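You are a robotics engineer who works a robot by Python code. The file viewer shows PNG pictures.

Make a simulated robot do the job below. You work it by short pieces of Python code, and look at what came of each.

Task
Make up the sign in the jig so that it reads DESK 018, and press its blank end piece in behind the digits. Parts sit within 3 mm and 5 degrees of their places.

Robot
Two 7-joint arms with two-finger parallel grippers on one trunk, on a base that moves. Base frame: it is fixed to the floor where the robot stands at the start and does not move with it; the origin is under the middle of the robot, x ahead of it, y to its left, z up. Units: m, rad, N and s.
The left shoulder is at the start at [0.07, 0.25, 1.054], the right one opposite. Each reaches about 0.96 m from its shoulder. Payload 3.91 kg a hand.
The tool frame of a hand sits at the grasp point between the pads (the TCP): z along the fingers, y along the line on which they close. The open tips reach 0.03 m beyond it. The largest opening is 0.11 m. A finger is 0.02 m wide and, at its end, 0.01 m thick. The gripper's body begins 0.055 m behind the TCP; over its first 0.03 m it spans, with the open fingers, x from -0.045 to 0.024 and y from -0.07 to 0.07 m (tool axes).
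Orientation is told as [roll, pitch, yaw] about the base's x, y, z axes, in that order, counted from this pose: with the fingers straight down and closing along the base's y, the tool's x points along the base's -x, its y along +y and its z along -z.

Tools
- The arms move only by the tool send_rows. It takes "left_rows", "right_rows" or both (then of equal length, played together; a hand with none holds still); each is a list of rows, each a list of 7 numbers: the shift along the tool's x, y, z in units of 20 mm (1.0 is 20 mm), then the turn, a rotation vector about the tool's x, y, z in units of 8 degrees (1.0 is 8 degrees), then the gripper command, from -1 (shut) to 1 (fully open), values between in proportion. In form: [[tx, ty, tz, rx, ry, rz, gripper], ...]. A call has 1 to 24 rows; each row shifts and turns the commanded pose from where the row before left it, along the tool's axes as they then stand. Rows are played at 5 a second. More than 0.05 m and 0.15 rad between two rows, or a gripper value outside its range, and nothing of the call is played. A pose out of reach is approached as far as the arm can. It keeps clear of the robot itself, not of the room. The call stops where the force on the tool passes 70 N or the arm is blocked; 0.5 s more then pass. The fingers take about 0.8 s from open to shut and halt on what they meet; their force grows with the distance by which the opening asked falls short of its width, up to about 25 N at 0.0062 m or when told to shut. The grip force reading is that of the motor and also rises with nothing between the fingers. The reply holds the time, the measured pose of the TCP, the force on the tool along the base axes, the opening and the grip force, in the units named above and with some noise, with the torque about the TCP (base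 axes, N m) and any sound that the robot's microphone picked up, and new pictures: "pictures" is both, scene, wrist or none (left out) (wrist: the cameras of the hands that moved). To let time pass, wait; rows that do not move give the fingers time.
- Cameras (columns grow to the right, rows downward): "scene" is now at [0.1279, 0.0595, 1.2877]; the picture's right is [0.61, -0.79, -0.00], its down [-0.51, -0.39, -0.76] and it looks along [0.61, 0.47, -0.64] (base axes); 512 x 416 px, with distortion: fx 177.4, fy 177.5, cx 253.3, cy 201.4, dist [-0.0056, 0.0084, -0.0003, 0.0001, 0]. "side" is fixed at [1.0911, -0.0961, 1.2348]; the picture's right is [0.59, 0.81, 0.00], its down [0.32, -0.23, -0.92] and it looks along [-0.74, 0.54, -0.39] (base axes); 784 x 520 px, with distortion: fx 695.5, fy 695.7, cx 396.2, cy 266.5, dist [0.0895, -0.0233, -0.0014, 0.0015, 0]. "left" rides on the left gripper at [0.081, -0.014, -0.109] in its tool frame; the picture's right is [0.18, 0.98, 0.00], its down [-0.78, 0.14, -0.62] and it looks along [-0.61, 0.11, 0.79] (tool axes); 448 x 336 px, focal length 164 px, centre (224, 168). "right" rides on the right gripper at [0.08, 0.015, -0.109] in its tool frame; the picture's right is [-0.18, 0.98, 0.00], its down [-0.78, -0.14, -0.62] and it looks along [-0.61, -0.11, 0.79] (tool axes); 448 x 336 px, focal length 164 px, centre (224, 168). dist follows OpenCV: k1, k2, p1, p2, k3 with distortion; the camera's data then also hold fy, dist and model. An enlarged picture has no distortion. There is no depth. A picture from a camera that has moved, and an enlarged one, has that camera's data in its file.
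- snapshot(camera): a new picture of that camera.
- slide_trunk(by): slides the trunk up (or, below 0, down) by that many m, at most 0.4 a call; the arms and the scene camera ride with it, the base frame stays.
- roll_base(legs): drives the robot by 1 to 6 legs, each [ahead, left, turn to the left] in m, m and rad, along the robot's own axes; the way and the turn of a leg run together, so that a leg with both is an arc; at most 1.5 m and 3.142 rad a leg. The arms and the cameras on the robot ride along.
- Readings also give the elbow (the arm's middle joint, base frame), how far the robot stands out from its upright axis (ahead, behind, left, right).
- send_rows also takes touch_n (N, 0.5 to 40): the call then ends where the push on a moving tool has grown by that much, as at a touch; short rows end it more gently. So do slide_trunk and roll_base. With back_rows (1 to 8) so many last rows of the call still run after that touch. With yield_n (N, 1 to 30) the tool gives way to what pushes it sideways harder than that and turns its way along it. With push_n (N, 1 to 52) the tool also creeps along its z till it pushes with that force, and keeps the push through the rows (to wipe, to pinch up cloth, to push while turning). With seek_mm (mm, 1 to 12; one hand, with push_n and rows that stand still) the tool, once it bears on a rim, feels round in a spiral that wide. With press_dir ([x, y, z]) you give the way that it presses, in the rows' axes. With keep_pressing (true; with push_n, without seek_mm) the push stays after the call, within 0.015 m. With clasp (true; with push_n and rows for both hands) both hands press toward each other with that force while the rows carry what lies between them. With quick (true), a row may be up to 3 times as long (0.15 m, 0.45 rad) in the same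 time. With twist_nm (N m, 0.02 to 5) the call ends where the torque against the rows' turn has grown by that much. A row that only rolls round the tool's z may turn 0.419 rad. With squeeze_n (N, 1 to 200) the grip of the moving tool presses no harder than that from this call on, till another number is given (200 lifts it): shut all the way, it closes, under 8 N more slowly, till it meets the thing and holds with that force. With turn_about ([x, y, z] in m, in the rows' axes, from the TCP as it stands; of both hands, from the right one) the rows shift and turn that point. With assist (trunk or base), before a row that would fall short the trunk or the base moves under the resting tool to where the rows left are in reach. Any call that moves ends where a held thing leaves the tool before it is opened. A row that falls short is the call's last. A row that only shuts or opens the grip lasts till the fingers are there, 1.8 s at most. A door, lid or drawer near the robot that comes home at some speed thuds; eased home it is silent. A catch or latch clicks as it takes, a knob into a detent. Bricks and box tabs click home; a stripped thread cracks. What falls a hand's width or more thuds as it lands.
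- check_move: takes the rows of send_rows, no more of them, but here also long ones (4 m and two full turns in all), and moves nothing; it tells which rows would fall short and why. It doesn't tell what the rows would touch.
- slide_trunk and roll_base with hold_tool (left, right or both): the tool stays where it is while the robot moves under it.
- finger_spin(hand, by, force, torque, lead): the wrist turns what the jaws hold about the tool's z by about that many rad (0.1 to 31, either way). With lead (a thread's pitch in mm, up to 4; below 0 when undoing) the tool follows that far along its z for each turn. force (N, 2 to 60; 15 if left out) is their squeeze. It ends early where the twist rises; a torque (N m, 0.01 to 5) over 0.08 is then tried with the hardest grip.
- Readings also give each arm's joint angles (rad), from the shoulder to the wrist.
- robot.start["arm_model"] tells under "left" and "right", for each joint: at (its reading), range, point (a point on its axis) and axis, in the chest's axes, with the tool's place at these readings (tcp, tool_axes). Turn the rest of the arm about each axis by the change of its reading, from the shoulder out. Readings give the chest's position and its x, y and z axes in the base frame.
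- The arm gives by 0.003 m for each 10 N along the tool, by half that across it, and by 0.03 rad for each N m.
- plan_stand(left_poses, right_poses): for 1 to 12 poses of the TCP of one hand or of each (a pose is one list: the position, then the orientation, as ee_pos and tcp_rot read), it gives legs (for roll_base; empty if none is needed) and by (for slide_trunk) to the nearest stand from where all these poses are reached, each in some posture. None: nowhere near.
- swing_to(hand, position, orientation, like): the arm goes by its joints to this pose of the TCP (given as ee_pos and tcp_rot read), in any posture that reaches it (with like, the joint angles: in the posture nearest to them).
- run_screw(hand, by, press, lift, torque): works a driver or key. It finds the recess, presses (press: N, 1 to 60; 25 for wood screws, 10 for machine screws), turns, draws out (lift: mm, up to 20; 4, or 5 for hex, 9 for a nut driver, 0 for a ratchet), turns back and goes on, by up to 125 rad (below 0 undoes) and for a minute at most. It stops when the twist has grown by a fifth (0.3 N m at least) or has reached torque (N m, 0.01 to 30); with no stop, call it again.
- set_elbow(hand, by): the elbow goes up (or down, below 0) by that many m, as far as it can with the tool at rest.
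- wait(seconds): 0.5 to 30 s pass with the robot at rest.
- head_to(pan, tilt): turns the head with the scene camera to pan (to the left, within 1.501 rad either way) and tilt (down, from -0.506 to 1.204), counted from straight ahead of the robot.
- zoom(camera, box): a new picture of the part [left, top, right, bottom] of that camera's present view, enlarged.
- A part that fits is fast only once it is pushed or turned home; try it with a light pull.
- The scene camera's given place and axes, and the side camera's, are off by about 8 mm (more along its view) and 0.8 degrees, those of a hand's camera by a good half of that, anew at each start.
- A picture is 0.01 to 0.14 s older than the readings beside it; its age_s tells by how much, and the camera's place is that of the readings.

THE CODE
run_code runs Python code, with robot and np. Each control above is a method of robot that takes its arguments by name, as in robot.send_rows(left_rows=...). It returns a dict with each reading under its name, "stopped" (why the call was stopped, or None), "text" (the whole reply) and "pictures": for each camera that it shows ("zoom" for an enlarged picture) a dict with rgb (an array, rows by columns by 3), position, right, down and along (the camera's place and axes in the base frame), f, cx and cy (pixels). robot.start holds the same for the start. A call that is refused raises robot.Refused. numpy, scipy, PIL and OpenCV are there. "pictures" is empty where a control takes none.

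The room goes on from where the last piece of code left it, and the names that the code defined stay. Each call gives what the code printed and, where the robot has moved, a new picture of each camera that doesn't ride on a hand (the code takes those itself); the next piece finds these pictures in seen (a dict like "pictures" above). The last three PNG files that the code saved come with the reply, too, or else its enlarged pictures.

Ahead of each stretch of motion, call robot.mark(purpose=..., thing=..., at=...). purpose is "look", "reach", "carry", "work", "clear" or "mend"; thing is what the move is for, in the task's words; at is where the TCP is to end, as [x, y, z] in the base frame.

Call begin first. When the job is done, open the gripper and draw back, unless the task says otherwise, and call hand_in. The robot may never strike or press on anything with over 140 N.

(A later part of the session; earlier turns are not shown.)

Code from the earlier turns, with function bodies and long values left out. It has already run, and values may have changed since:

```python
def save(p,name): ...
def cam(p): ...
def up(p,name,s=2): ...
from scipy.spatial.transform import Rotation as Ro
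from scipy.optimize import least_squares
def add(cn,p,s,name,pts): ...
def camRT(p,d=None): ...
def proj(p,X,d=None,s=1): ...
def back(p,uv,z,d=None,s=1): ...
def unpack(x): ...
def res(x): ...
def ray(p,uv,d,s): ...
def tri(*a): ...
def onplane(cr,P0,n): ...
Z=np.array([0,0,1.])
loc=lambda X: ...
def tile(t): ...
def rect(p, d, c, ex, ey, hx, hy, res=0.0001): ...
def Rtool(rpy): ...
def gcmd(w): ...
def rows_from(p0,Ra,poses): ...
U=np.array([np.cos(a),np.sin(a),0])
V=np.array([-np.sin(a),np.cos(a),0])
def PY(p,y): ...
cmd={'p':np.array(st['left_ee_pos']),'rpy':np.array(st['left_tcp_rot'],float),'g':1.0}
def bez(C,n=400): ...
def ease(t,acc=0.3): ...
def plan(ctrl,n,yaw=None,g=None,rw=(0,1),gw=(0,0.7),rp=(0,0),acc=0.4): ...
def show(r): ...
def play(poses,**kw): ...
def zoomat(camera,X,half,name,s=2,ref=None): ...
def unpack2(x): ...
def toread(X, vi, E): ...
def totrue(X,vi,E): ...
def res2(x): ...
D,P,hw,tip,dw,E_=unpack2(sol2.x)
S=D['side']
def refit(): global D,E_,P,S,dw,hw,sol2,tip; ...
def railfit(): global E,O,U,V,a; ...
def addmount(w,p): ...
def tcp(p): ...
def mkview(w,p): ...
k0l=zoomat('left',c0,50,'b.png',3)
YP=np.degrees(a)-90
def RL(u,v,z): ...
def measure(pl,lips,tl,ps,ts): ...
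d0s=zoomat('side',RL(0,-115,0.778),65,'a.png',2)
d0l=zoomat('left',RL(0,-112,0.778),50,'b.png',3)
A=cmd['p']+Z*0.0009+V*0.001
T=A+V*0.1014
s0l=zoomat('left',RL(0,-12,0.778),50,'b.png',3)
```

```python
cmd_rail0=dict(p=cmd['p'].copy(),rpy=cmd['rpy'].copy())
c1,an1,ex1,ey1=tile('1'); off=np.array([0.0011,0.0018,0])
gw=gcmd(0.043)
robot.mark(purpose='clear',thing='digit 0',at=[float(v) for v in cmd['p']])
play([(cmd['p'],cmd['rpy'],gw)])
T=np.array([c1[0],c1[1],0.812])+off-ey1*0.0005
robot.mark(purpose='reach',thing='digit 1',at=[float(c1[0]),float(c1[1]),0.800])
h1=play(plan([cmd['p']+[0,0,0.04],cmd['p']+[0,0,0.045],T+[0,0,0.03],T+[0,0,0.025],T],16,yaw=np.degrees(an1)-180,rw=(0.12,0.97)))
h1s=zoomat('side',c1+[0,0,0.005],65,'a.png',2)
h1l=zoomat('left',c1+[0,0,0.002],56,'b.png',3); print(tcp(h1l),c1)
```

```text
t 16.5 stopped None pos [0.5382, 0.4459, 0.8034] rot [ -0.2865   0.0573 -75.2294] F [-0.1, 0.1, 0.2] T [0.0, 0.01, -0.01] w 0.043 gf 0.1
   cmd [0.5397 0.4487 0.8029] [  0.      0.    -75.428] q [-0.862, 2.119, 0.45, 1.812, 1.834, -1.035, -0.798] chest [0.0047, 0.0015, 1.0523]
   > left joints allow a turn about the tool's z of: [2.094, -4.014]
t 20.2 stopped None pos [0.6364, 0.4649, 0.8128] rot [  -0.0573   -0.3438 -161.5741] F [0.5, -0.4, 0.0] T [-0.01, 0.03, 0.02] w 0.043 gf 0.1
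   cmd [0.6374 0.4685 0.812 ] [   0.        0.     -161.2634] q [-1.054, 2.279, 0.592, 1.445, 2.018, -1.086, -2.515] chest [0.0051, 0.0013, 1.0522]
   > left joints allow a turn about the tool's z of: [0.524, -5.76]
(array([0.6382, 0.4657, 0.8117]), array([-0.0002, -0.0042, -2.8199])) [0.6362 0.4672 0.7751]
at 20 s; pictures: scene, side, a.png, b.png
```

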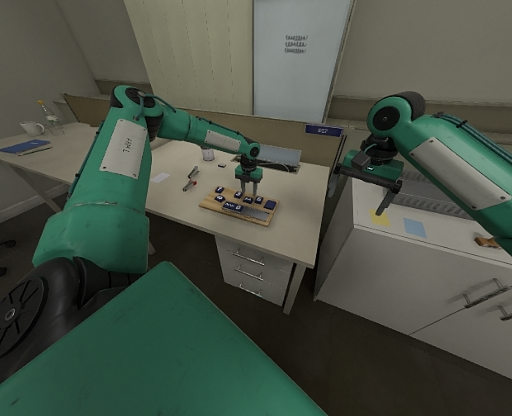

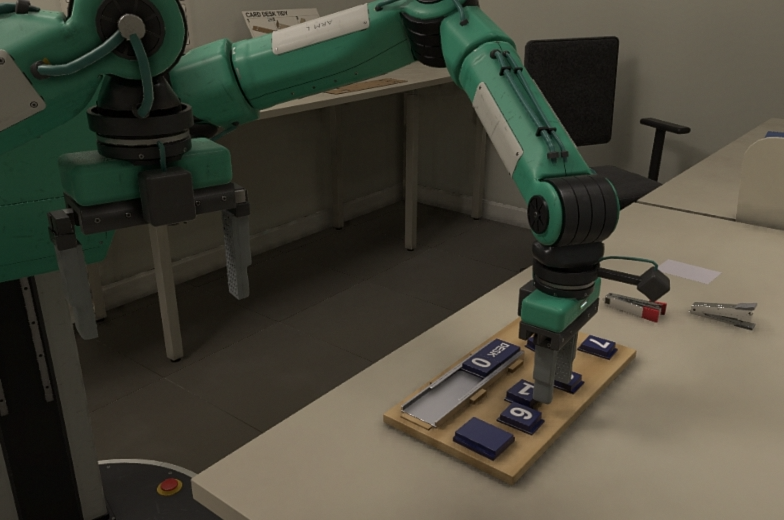

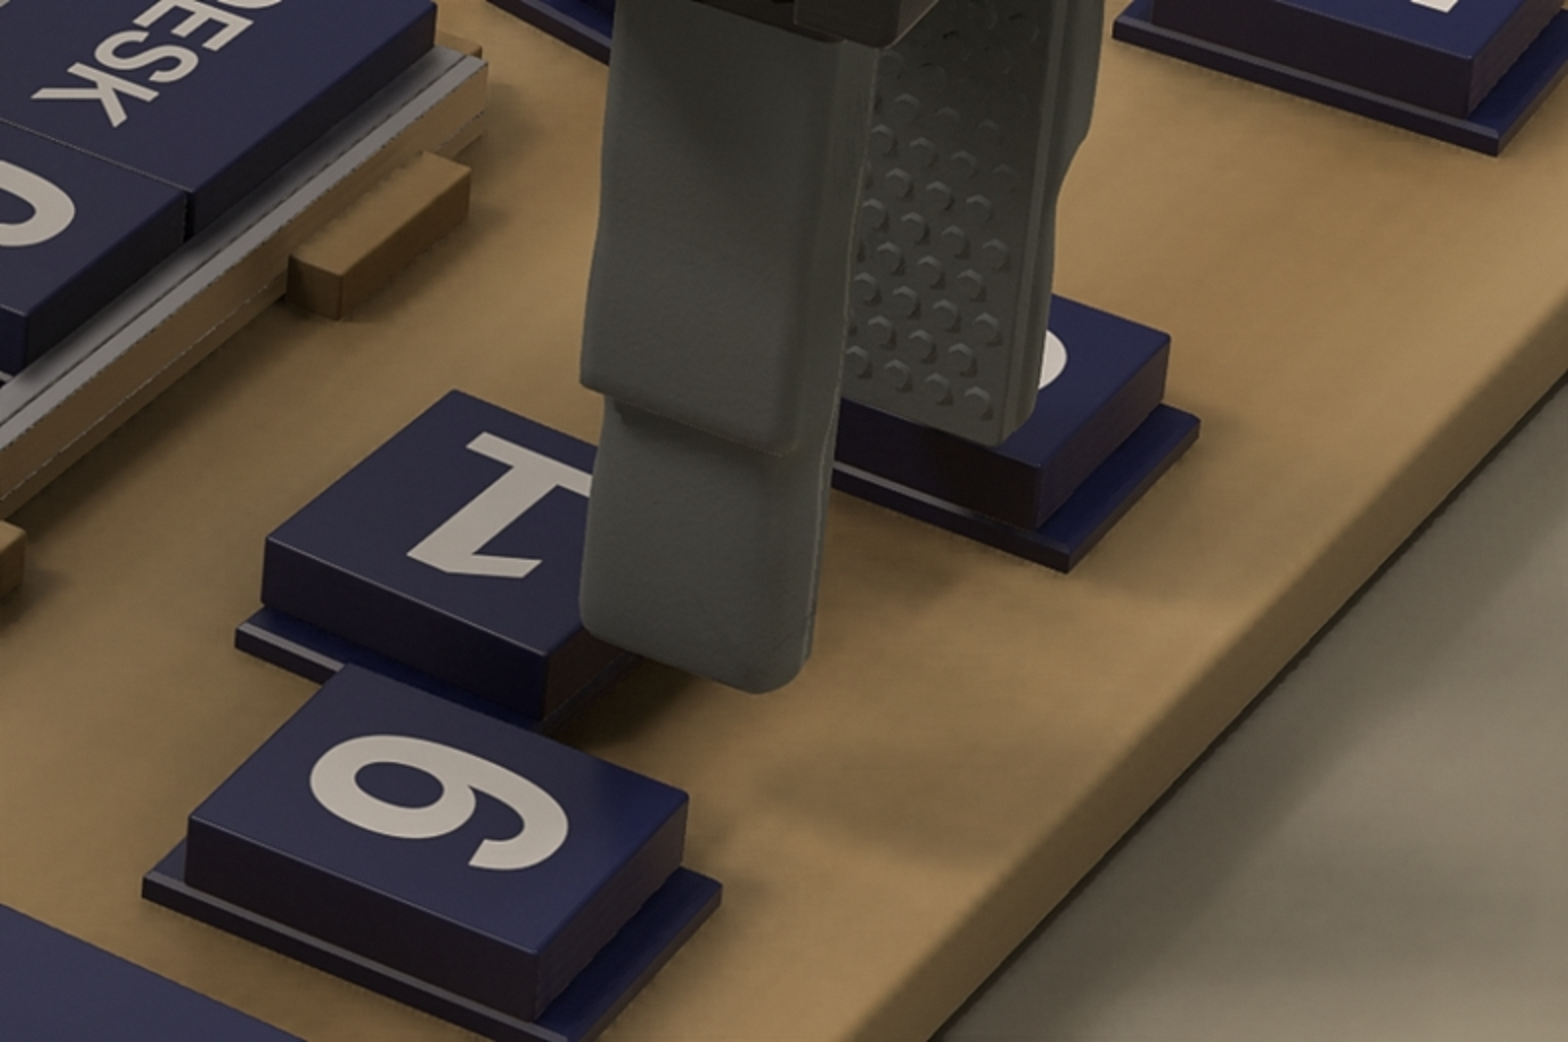

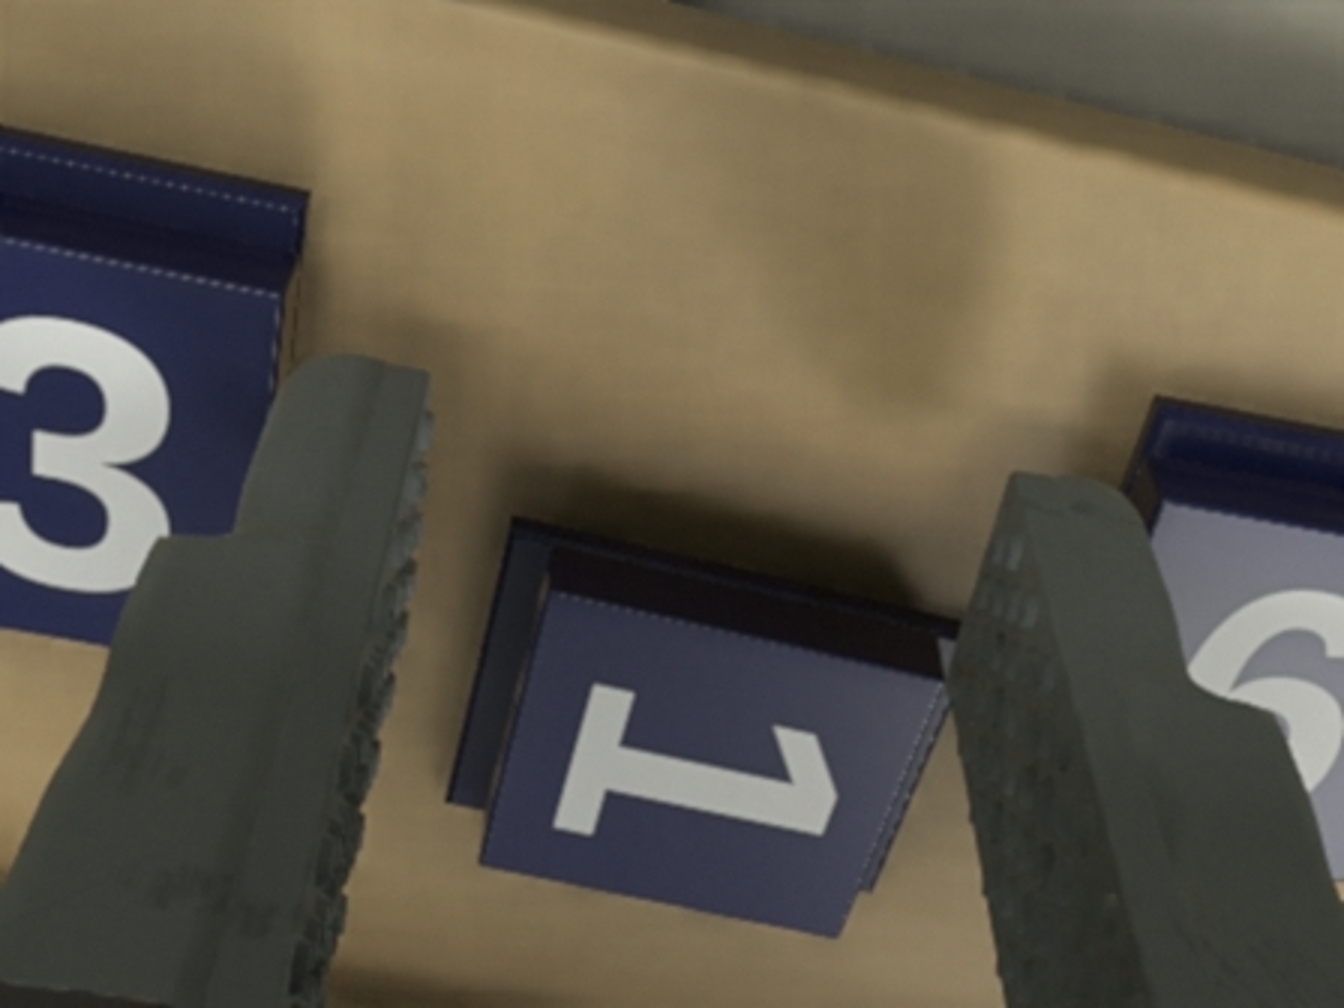

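```python
for n,uv in [('6_NR',(189,817)),('6_FR',(537,953)),('6_FL',(688,794)),('3_FR',(1041,466)),('3_FL',(1170,335))]:
    print(n,1000*(back(h1s,uv,0.7751,S,2)-P[n]))
Ps=[back(h1s,uv,0.7751,S,2) for uv in [(454,389),(267,539),(548,655)]]
Pl=[back(h1l,uv,0.7751,D['left'],3) for uv in [(479,862),(837,938),(945,681),(550,590)]]
print(np.array(Ps),np.array(Pl))
print('3FR',1000*(back(h1l,(281,293),0.7751,D['left'],3)-P['3_FR']),'6FL',1000*(back(h1l,(1163,500),0.7751,D['left'],3)-P['6_FL']))
def quad(c):
    ex=(c[2]+c[3]-c[0]-c[1])/2; ey=(c[0]+c[3]-c[1]-c[2])/2
    return np.mean(c,0),np.linalg.norm(ex),np.linalg.norm(ey),np.degrees(np.arctan2(ex[1],ex[0])),np.degrees(np.arctan2(-ey[0],ey[1]))
print(quad(Ps+[Ps[0]+Ps[2]-Ps[1]])); print(quad(Pl))
h1c=zoomat('scene',RL(45,-10,0.775),42,'c.png',3)
```

```text
6_NR [-0.0091 -0.0426 -0.0255]
6_FR [-0.1426  0.2285 -0.0255]
6_FL [ 0.2071 -0.0613 -0.0255]
3_FR [-0.2935  0.4583 -0.0255]
3_FL [-0.0725  0.0571 -0.0255]
[[0.5906 0.4654 0.7751]
 [0.5994 0.4307 0.7751]
 [0.6297 0.4384 0.7751]] [[0.5936 0.4652 0.7751]
 [0.6017 0.4308 0.7751]
 [0.6318 0.438  0.7751]
 [0.6234 0.4724 0.7751]]
3FR [ 1.8828 -0.2246 -0.0255] 6FL [ 2.006  -0.1252 -0.0255]
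(array([0.6101, 0.4519, 0.7751]), np.float64(0.03126639354891223), np.float64(0.03581522676278412), np.float64(14.283600028966879), np.float64(14.104420480221798))
(array([0.6126, 0.4516, 0.7751]), np.float64(0.030806443106139222), np.float64(0.03532621921612305), np.float64(13.580192051050847), np.float64(13.45038677709224))
at 20 s; pictures: c.png
```

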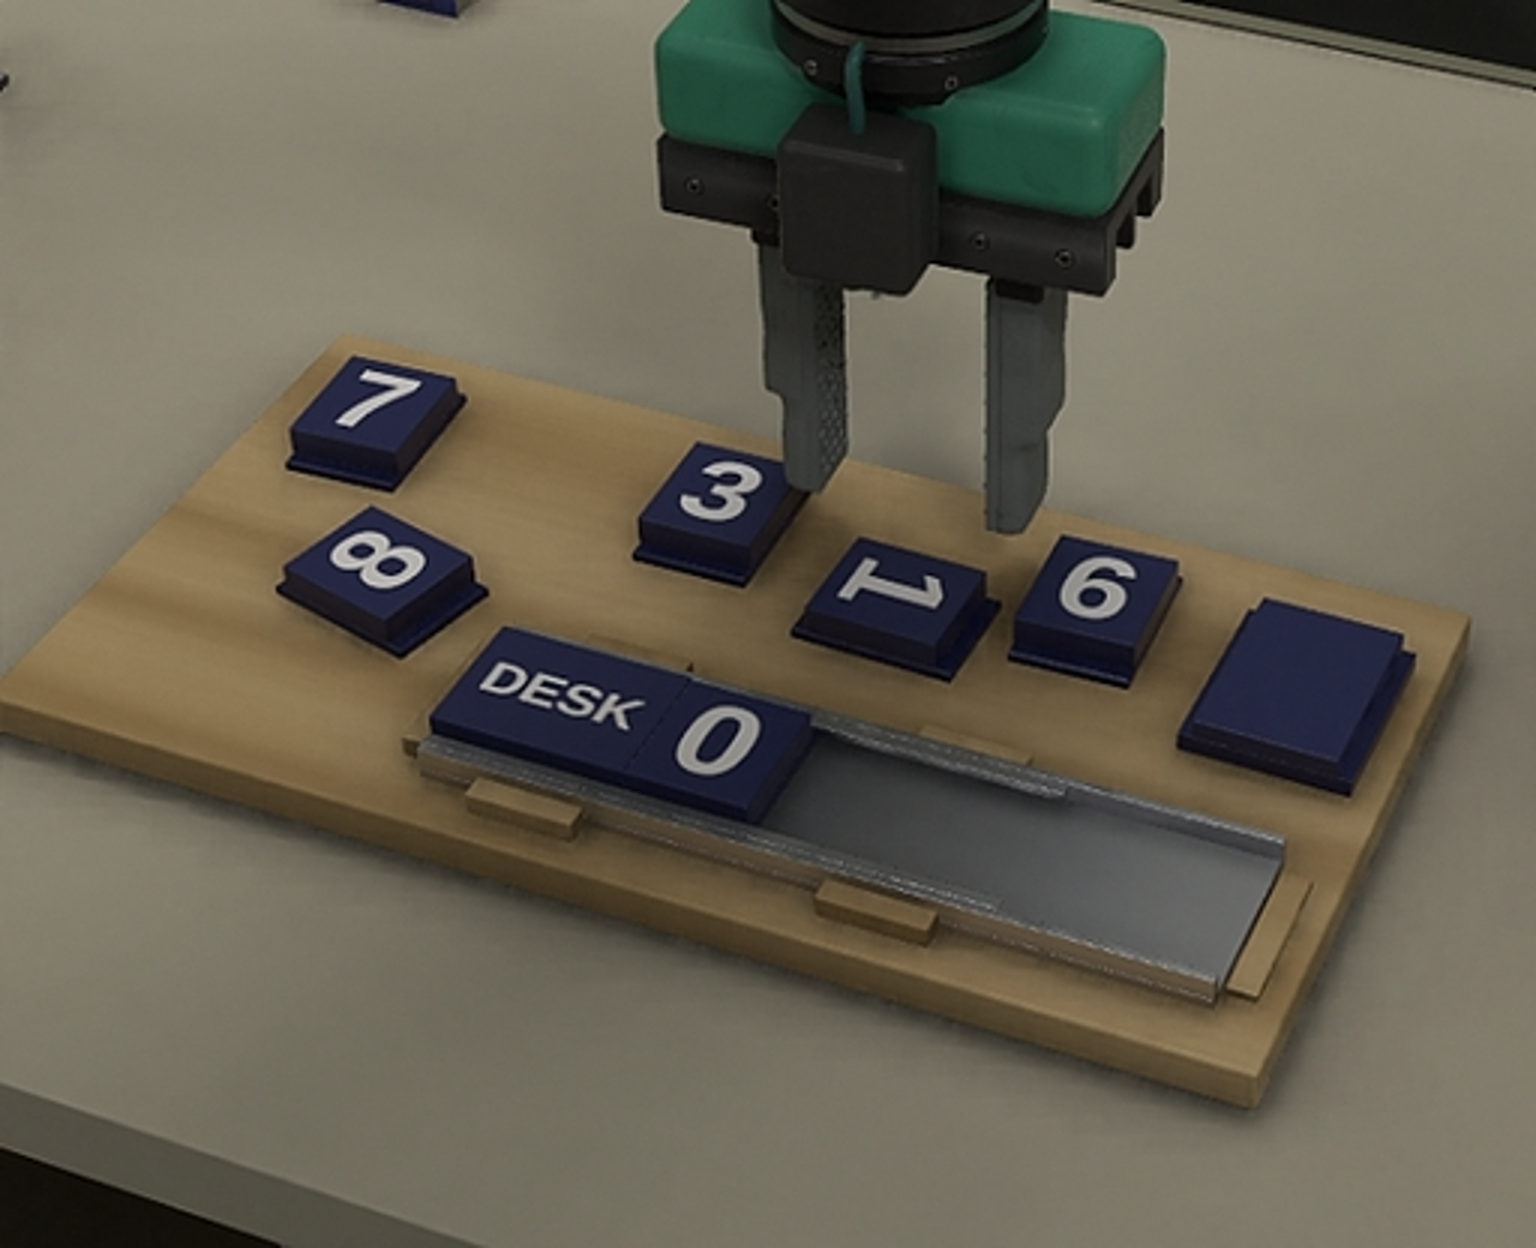

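```python
def handpose(r,pl,pts,ps=None,fo=()):
    p0,q0=tcp(pl); Rt=Rtool(q0); w=r['left_grip_width']
    def f(e):
        o=[]
        for X,uv in pts:
            Xr=p0+Ro.from_rotvec(-e[3:]).apply(X-p0-e[:3]); o+=list((proj(pl,Xr,D['left'],3)-uv)/3)
        for sx,sy,u,v in fo:
            X=p0+e[:3]+Ro.from_rotvec(e[3:]).apply(Rt@[sx*hw,sy*(w/2+dw),tip]); o+=list((proj(ps,X,S,2)-[u,v])/2.5)
        return np.r_[o,e/[.001,.001,.001,.0025,.0025,.0025]]
    s=least_squares(f,np.zeros(6),x_scale=.001); e=s.x
    p=p0+e[:3]; q=(Ro.from_rotvec(e[3:])*Ro.from_euler('xyz',q0)).as_euler('xyz')
    print('hand',p,np.degrees(q),'cmd-true mm',1000*(cmd['p']-p),'res',np.round(s.fun,1)); return p,q
pts=[(P['3_FR'],(281,293)),(P['6_FL'],(1163,500)),(Ps[0],(479,862)),(Ps[1],(837,938)),(Ps[2],(945,681))]
hp,hq=handpose(h1,h1l,pts,h1s,[(1,-1,999,447)])
c1=quad(Ps+[Ps[0]+Ps[2]-Ps[1]])[0]; an1=np.radians(13.95); ex1=np.array([np.cos(an1),np.sin(an1),0]); ey1=np.cross(Z,ex1)
for n in ['6_NL','6_FL','3_NR','3_FR']: print(n,1000*(P[n]-c1)@ex1,1000*(P[n]-c1)@ey1)
# in-hand place of the held 0 for reference
for pl,tl,zt in [(k0l,[(441,262),(401,668),(879,738),(990,356)],0.7751)]:
    p0,q0=tcp(pl); Q=np.array([back(pl,uv,zt+p0[2]-0.8003,D['left'],3) for uv in tl]); print(1000*Rtool(q0).T@(Q.mean(0)-p0))
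```

```text
hand [0.6366 0.4662 0.8126] [  -0.0348   -0.3271 -161.6175] cmd-true mm [ 0.8193  2.2992 -0.6466] res [ 1.3  0.1 -0.4  0.  -0.8  1.4  0.4  0.1 -0.9 -0.4 -0.7 -0.2 -1.5  0.5  1.  -0.   0.6 -0.4]
6_NL 1.7781041261487145 -31.5524263009879
6_FL 37.13250068973361 -29.412920246812167
3_NR 0.8227526813295774 41.677265070487174
3_FR 36.515825208129236 42.74488436991182
[ 0.0316 -0.1025 25.2003]
at 20 s; pictures: none, as the robot has not moved
```

```python
T=np.array([c1[0],c1[1],0.8000])+ey1*0.0007+[0.0009,0.0021,0]
robot.mark(purpose='reach',thing='digit 1',at=[float(c1[0]),float(c1[1]),0.800])
Hh=T.copy(); Hh[2]=0.813
g1=play(plan([Hh,Hh,Hh,Hh,Hh,T],11,yaw=np.degrees(an1)-180+0.3,g=gcmd(0.040),rw=(0,0.6),gw=(0,0.05),acc=0.2),touch_n=3)
g1s=zoomat('side',c1+[0,0,0.005],65,'a.png',2)
g1l=zoomat('left',c1+[0,0,0.002],56,'b.png',3); print(tcp(g1l),c1)
```

```text
t 22.9 stopped stopped in row 11 (left hand): the force on the tool changed by as much as was asked; the commanded pose now lies on the row's line, as far along as the tool got pos [0.6091, 0.4533, 0.804] rot [  -0.1146   -0.2292 -165.6421] F [0.2, 0.7, 1.2] T [0.02, 0.0, 0.0] w 0.0397 gf 0.2
   cmd [0.6091 0.4533 0.804 ] [  -0.1146   -0.2292 -165.6421] q [-1.019, 2.241, 0.569, 1.562, 1.958, -1.056, -2.503] chest [0.0049, 0.0014, 1.0522]
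   > left joints allow a turn about the tool's z of: [0.524, -5.76]
   > stopped in row 11 (left hand): the force on the tool changed by as much as was asked; the commanded pose now lies on the row's line, as far along as the tool got
(array([0.6106, 0.4513, 0.8045]), array([-0.0004, -0.0054, -2.8902])) [0.6101 0.4519 0.7751]
at 23 s; pictures: scene, side, a.png, b.png
```

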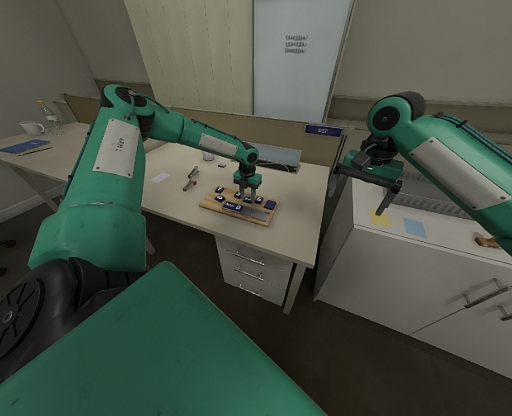

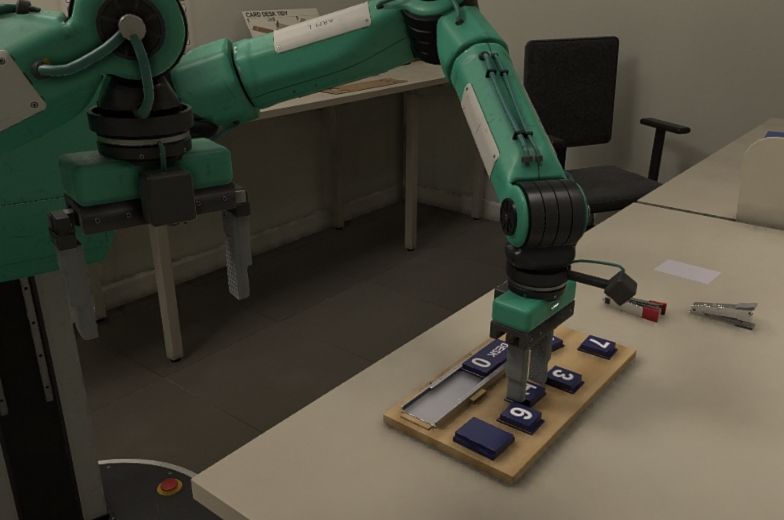

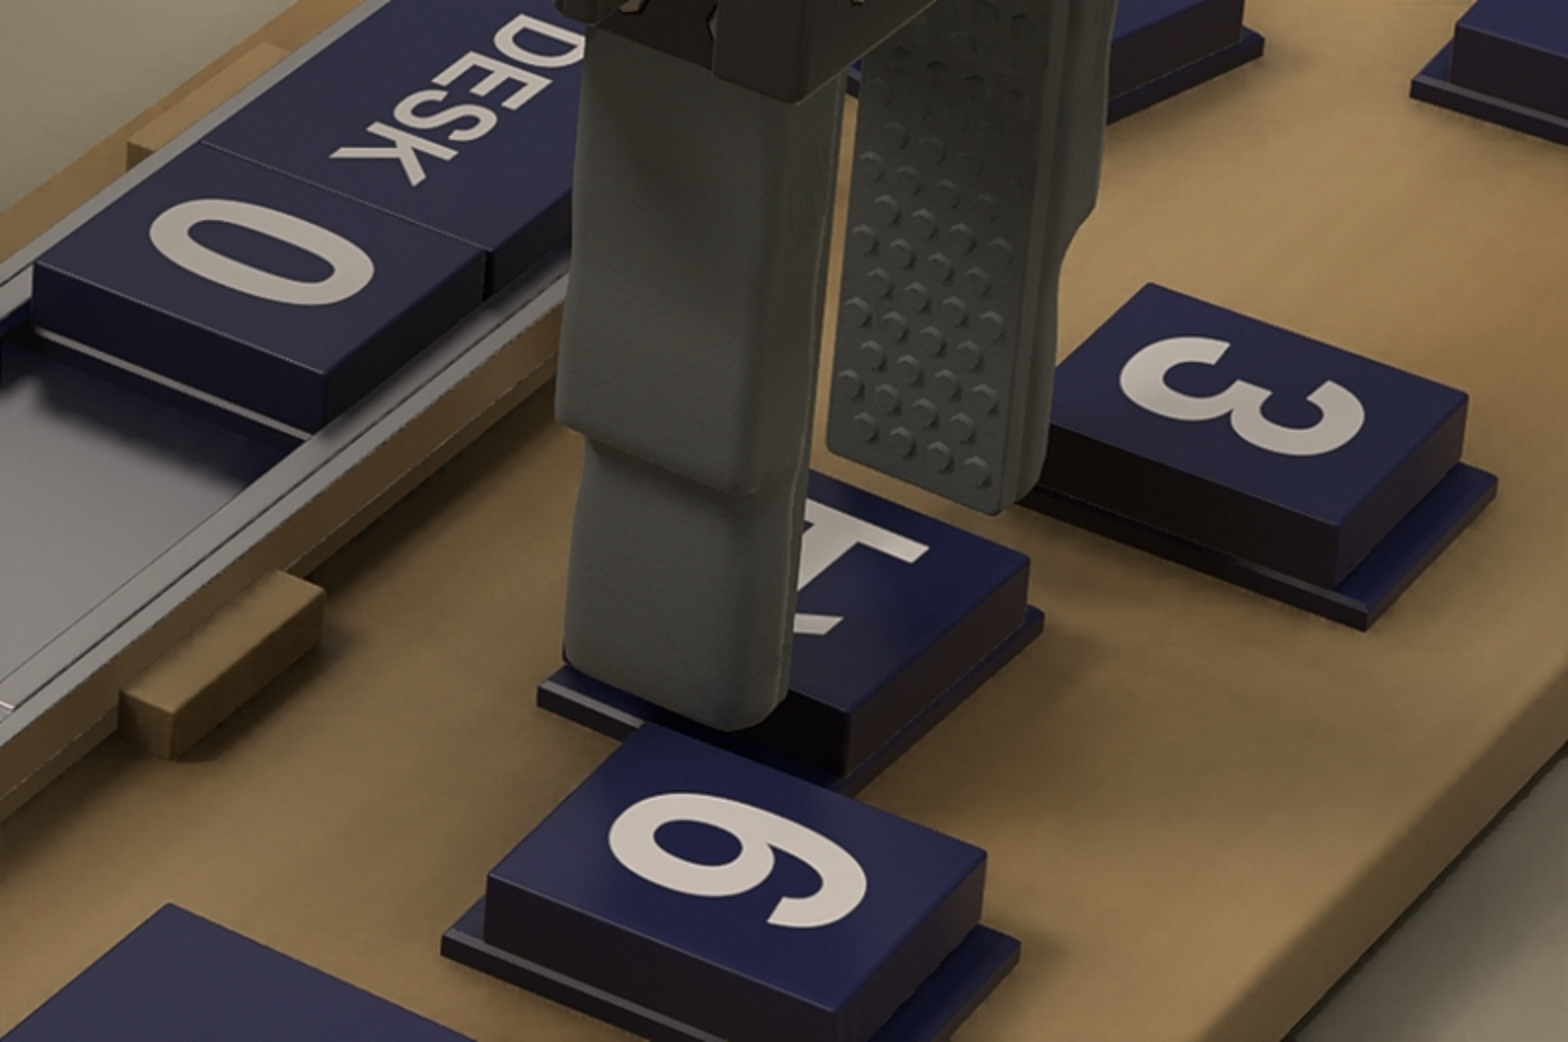

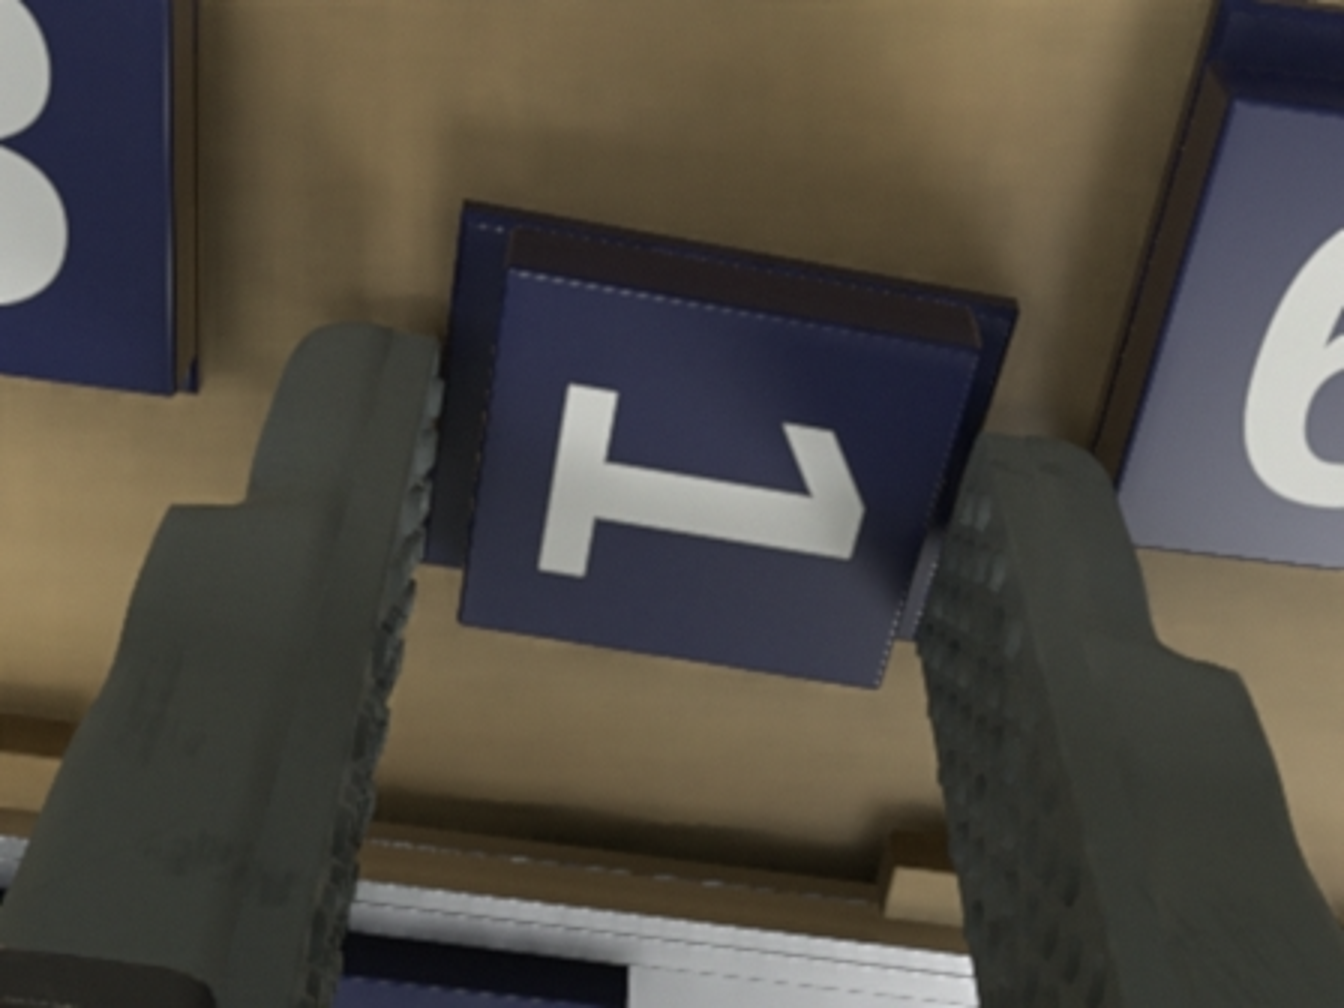

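```python
for n,uv in [('6_NR',(487,877)),('6_FR',(835,1013)),('6_FL',(987,852)),('6_NL',(644,723)),('3_FR',(1338,524)),('3_FL',(1468,393)),('3_NL',(1149,282))]:
    print(n,1000*(back(g1s,uv,0.7751,S,2)-P[n]))
l1=lambda X:np.array([1000*(X-c1)@ex1,1000*(X-c1)@ey1,X[2]])
FR=back(g1s,(848,712),0.7751,S,2); FL=back(g1s,(1029,557),0.7751,S,2); print(l1(FR),l1(Ps[2]),l1(FL))
print('flange',l1(back(g1s,(538,703),0.7645,S,2)),l1(back(h1s,(235,644),0.7645,S,2)))
print('glyph',l1(back(g1s,(827,635),0.7751,S,2)),l1(back(h1s,(526,578),0.7751,S,2)))
hp,hq=handpose(g1,g1l,[(P['3_NR'],(173,395)),(P['6_FL'],(1231,98)),(FR,(980,350)),(FL,(507,269))],g1s,[(1,-1,999,517),(-1,-1,827,450)])
print(l1(hp)); Rt=Rtool(hq)
for sx in(1,-1): print(l1(hp+Rt@[sx*0.01,0.0397/2,0.03]),l1(hp+Rt@[sx*0.01,0.0397/2+0.01,0.03]))
p0,_=tcp(g1l); print([l1(back(g1l,uv,0.7751+p0[2]-hp[2],D['left'],3)+hp-p0) for uv in [(459,624),(878,689),(980,350),(507,269)]])
g1c=zoomat('scene',c1+[0.01,-0.02,0],22,'c.png',3)
```

```text
6_NR [ 0.1384 -0.3103 -0.0255]
6_FR [ 0.0227 -0.0258 -0.0255]
6_FL [ 0.2024  0.0115 -0.0255]
6_NL [-0.0462 -0.2959 -0.0255]
3_FR [-0.4355  0.4506 -0.0255]
3_FL [-0.1683  0.1659 -0.0255]
3_NL [-0.1469  0.1652 -0.0255]
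[ 15.659  -17.519    0.7751] [ 15.6812 -17.8165   0.7751] [15.6032 17.9597  0.7751]
flange [-15.8453 -21.4457   0.7645] [-16.2034 -21.6202   0.7645]
glyph [ 7.3666 -7.175   0.7751] [ 7.3251 -7.5532  0.7751]
hand [0.6097 0.4531 0.8043] [   0.0071   -0.2564 -165.748 ] cmd-true mm [-0.5606  0.1515 -0.3035] res [-0.4  1.3  0.2  0.8 -0.5  1.5  0.1  0.9 -1.5 -1.1 -2.6 -2.  -0.9  1.8 -0.2 -0.1 -0.4 -1.1]
[-0.1639  1.3421  0.8043]
[  9.8063 -18.4593   0.7743] [  9.859  -28.4592   0.7743]
[-10.1933 -18.5647   0.7744] [-10.1405 -28.5646   0.7744]
[array([-15.4934,  17.8778,   0.7751]), array([-15.3505, -17.6141,   0.7751]), array([ 16.0602, -17.4557,   0.7751]), array([15.7406, 18.0643,  0.7751])]
at 23 s; pictures: c.png
```

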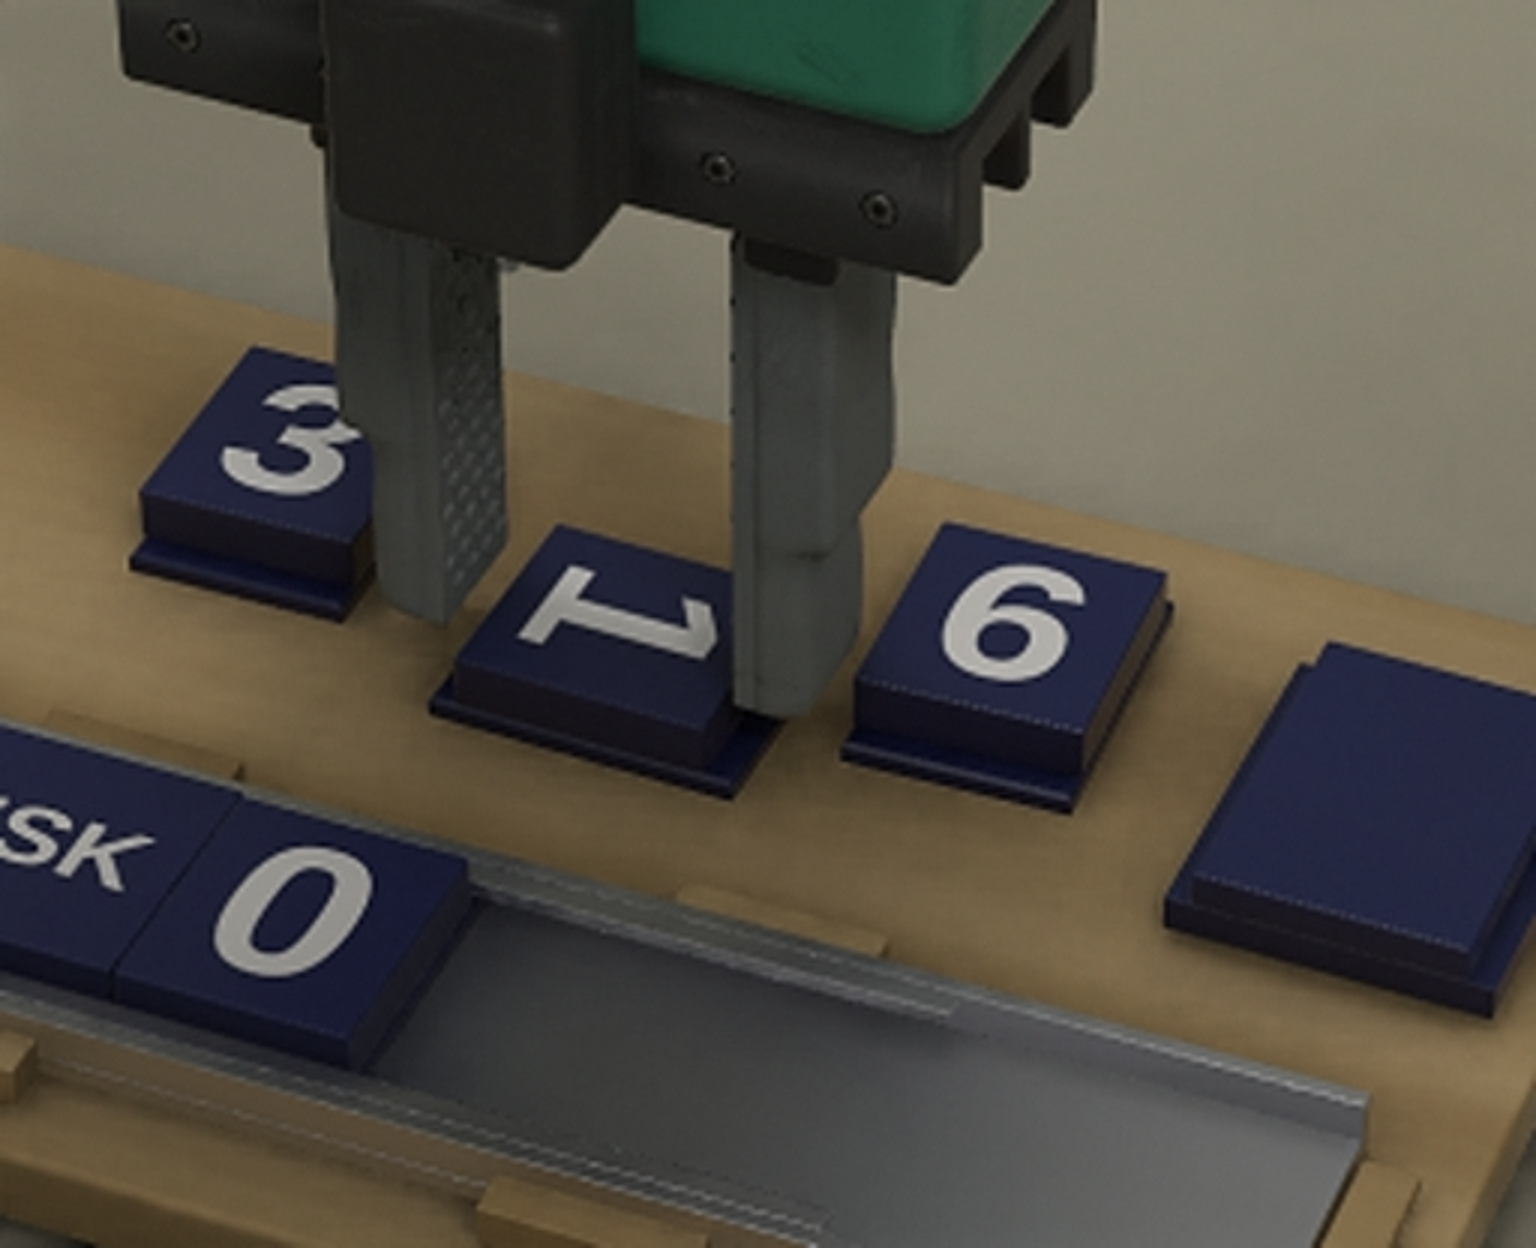

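```python
cmd['p']=np.array([T[0],T[1],0.8040]); cmd['rpy']=np.array([0,0,an1-np.pi+np.radians(0.3)])
A=cmd['p']-ey1*0.0012; T=A-Z*0.0038
robot.mark(purpose='reach',thing='digit 1',at=[float(c1[0]),float(c1[1]),0.800])
keep=cmd['rpy'].copy()
g1=play([(A,keep,cmd['g']),(A-Z*0.001,keep,cmd['g']),(A-Z*0.003,keep,cmd['g']),(T,keep,cmd['g'])],touch_n=4)
g1s=zoomat('side',c1+[0,0,0.005],65,'a.png',2)
g1l=zoomat('left',c1+[0,0,0.002],56,'b.png',3); print(tcp(g1l),c1)
```

```text
t 24.0 stopped None pos [0.6102, 0.4514, 0.8014] rot [  -0.1146   -0.2292 -165.6421] F [-0.2, 0.2, 0.2] T [-0.01, -0.01, -0.01] w 0.0397 gf 0.1
   cmd [0.6112 0.4535 0.8002] [   0.      0.   -165.75] q [-1.026, 2.243, 0.571, 1.562, 1.957, -1.049, -2.499] chest [0.005, 0.0014, 1.0522]
   > left joints allow a turn about the tool's z of: [0.524, -5.76]
(array([0.6098, 0.4505, 0.8011]), array([-0.0007, -0.0054, -2.8889])) [0.6101 0.4519 0.7751]
at 24 s; pictures: scene, side, a.png, b.png
```

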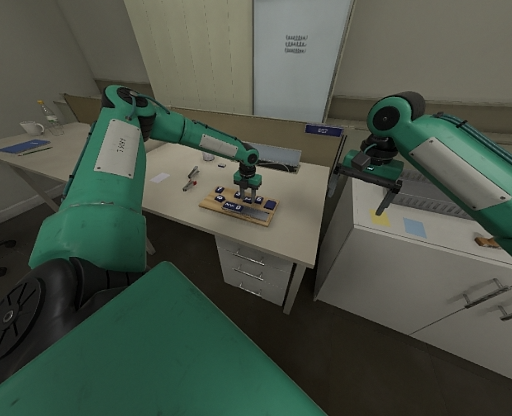

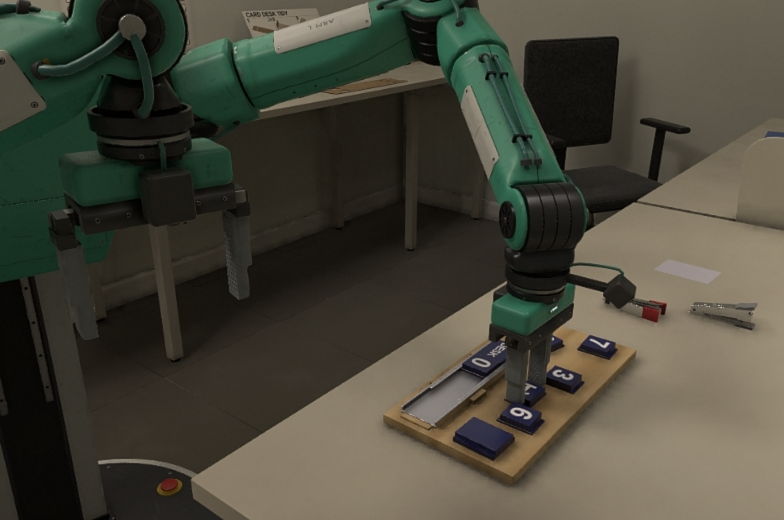

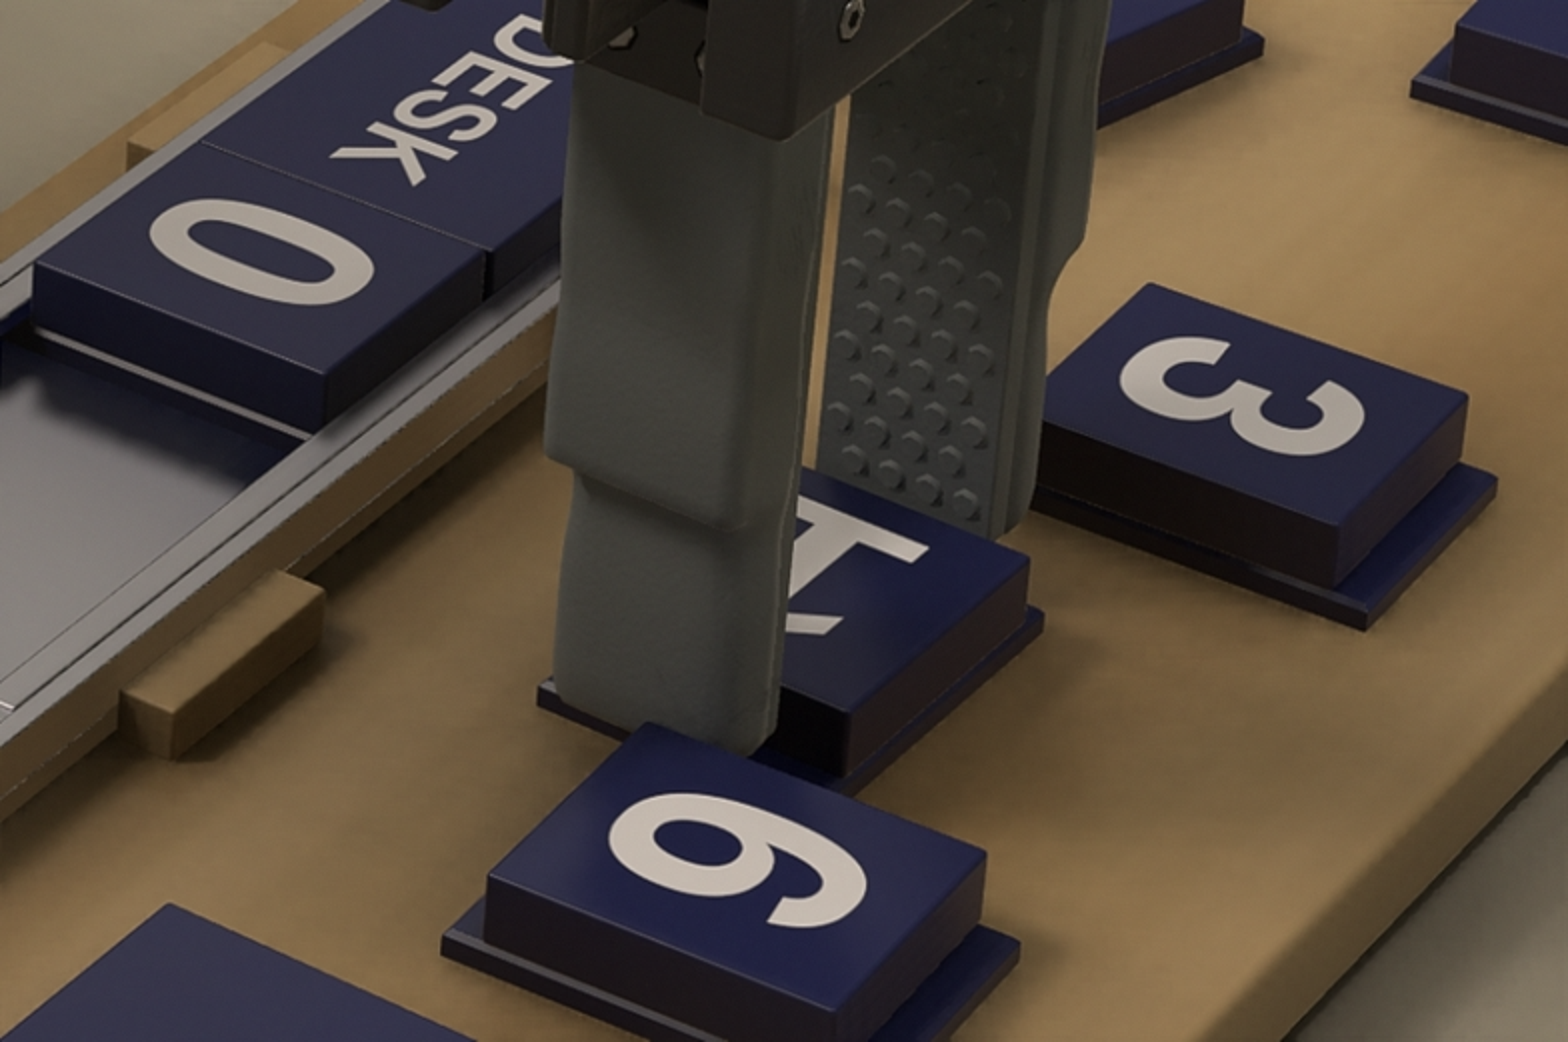

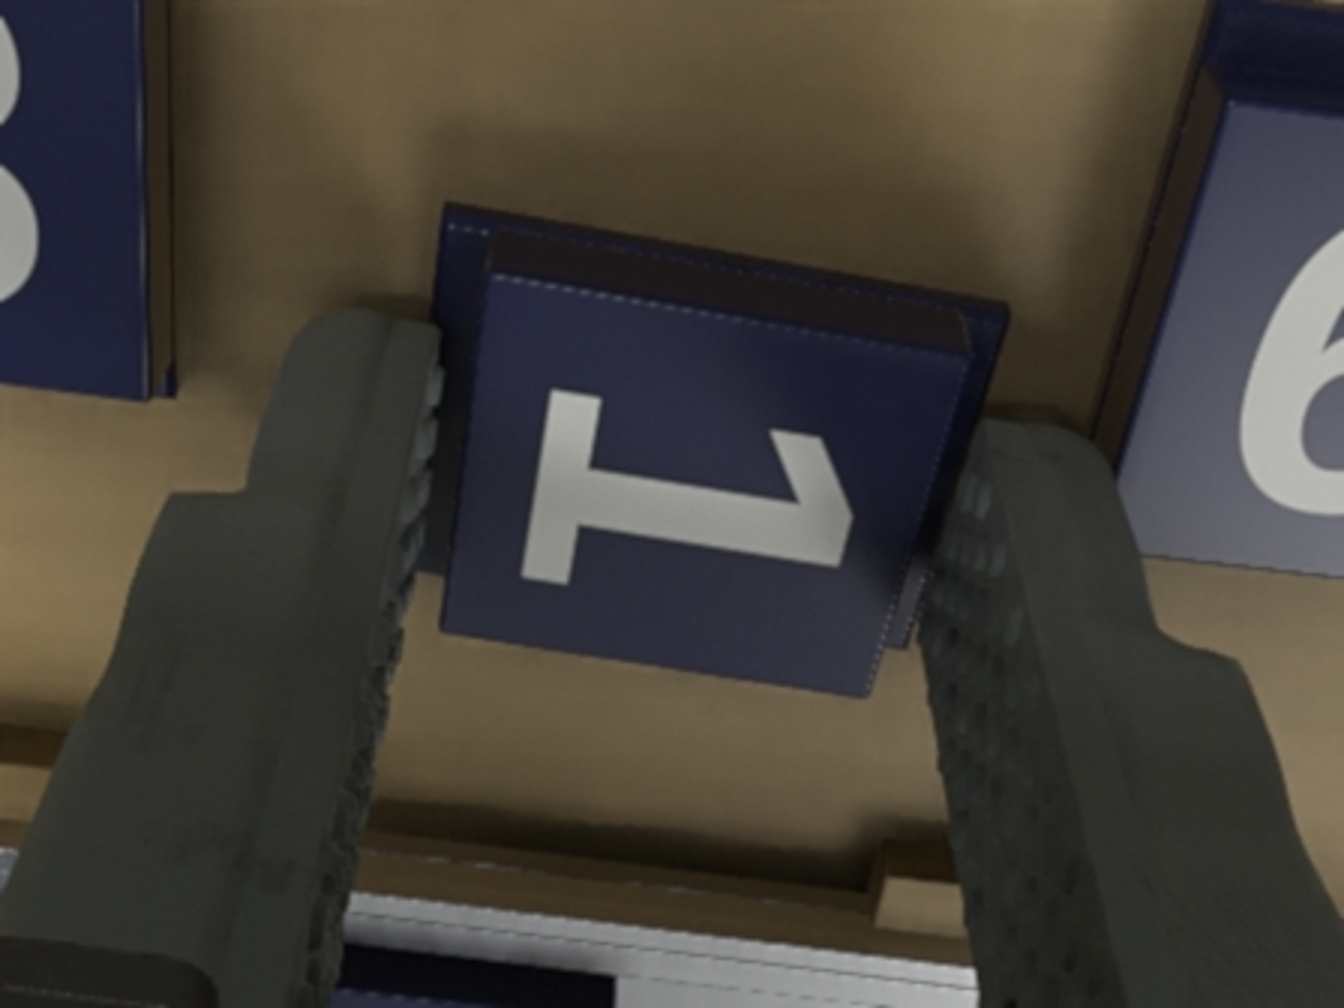

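```python
cmd['p'][2]+=0.0008
T=cmd['p']-Z*0.0010
robot.mark(purpose='reach',thing='digit 1',at=[float(c1[0]),float(c1[1]),0.800])
k1=play([(T,cmd['rpy'],cmd['g']),(T,cmd['rpy'],-1.0)])
if 0.033<k1['left_grip_width']<0.037:
    YP=-75.2
    T=RL(1.9,-116.7,0.8125)
    robot.mark(purpose='carry',thing='digit 1',at=[float(v) for v in RL(0,-118,0.8035)])
    m1=play(plan([cmd['p']+[0,0,0.045],cmd['p']+[0,0,0.05],T+[0,0,0.035],T+[0,0,0.03],T],16,yaw=YP,rw=(0.16,0.97)))
    m1s=zoomat('side',RL(0,-115,0.778),65,'a.png',2)
    m1l=zoomat('left',RL(0,-112,0.778),50,'b.png',3); print(tcp(m1l),loc(tcp(m1l)[0]))
```

```text
t 24.7 stopped None pos [0.6105, 0.4517, 0.8011] rot [  -0.1146   -0.3438 -165.6421] F [-0.2, 0.3, 0.4] T [-0.01, -0.01, 0.0] w 0.0349 gf 24.7
   cmd [0.6112 0.4535 0.8   ] [   0.      0.   -165.75] q [-1.028, 2.244, 0.571, 1.559, 1.958, -1.049, -2.503] chest [0.005, 0.0014, 1.0522]
   > left joints allow a turn about the tool's z of: [0.524, -5.76]
Traceback (most recent call last):
  File "code28", line 9, in <module>
    m1=play(plan([cmd['p']+[0,0,0.045],cmd['p']+[0,0,0.05],T+[0,0,0.035],T+[0,0,0.03],T],16,yaw=YP,rw=(0.16,0.97)))
  File "code9", line 27, in play
    r=robot.send_rows(left_rows=rows,**kw)
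Refused: row 6 steps farther than a row can; nothing moved
at 25 s; pictures: scene, side
```

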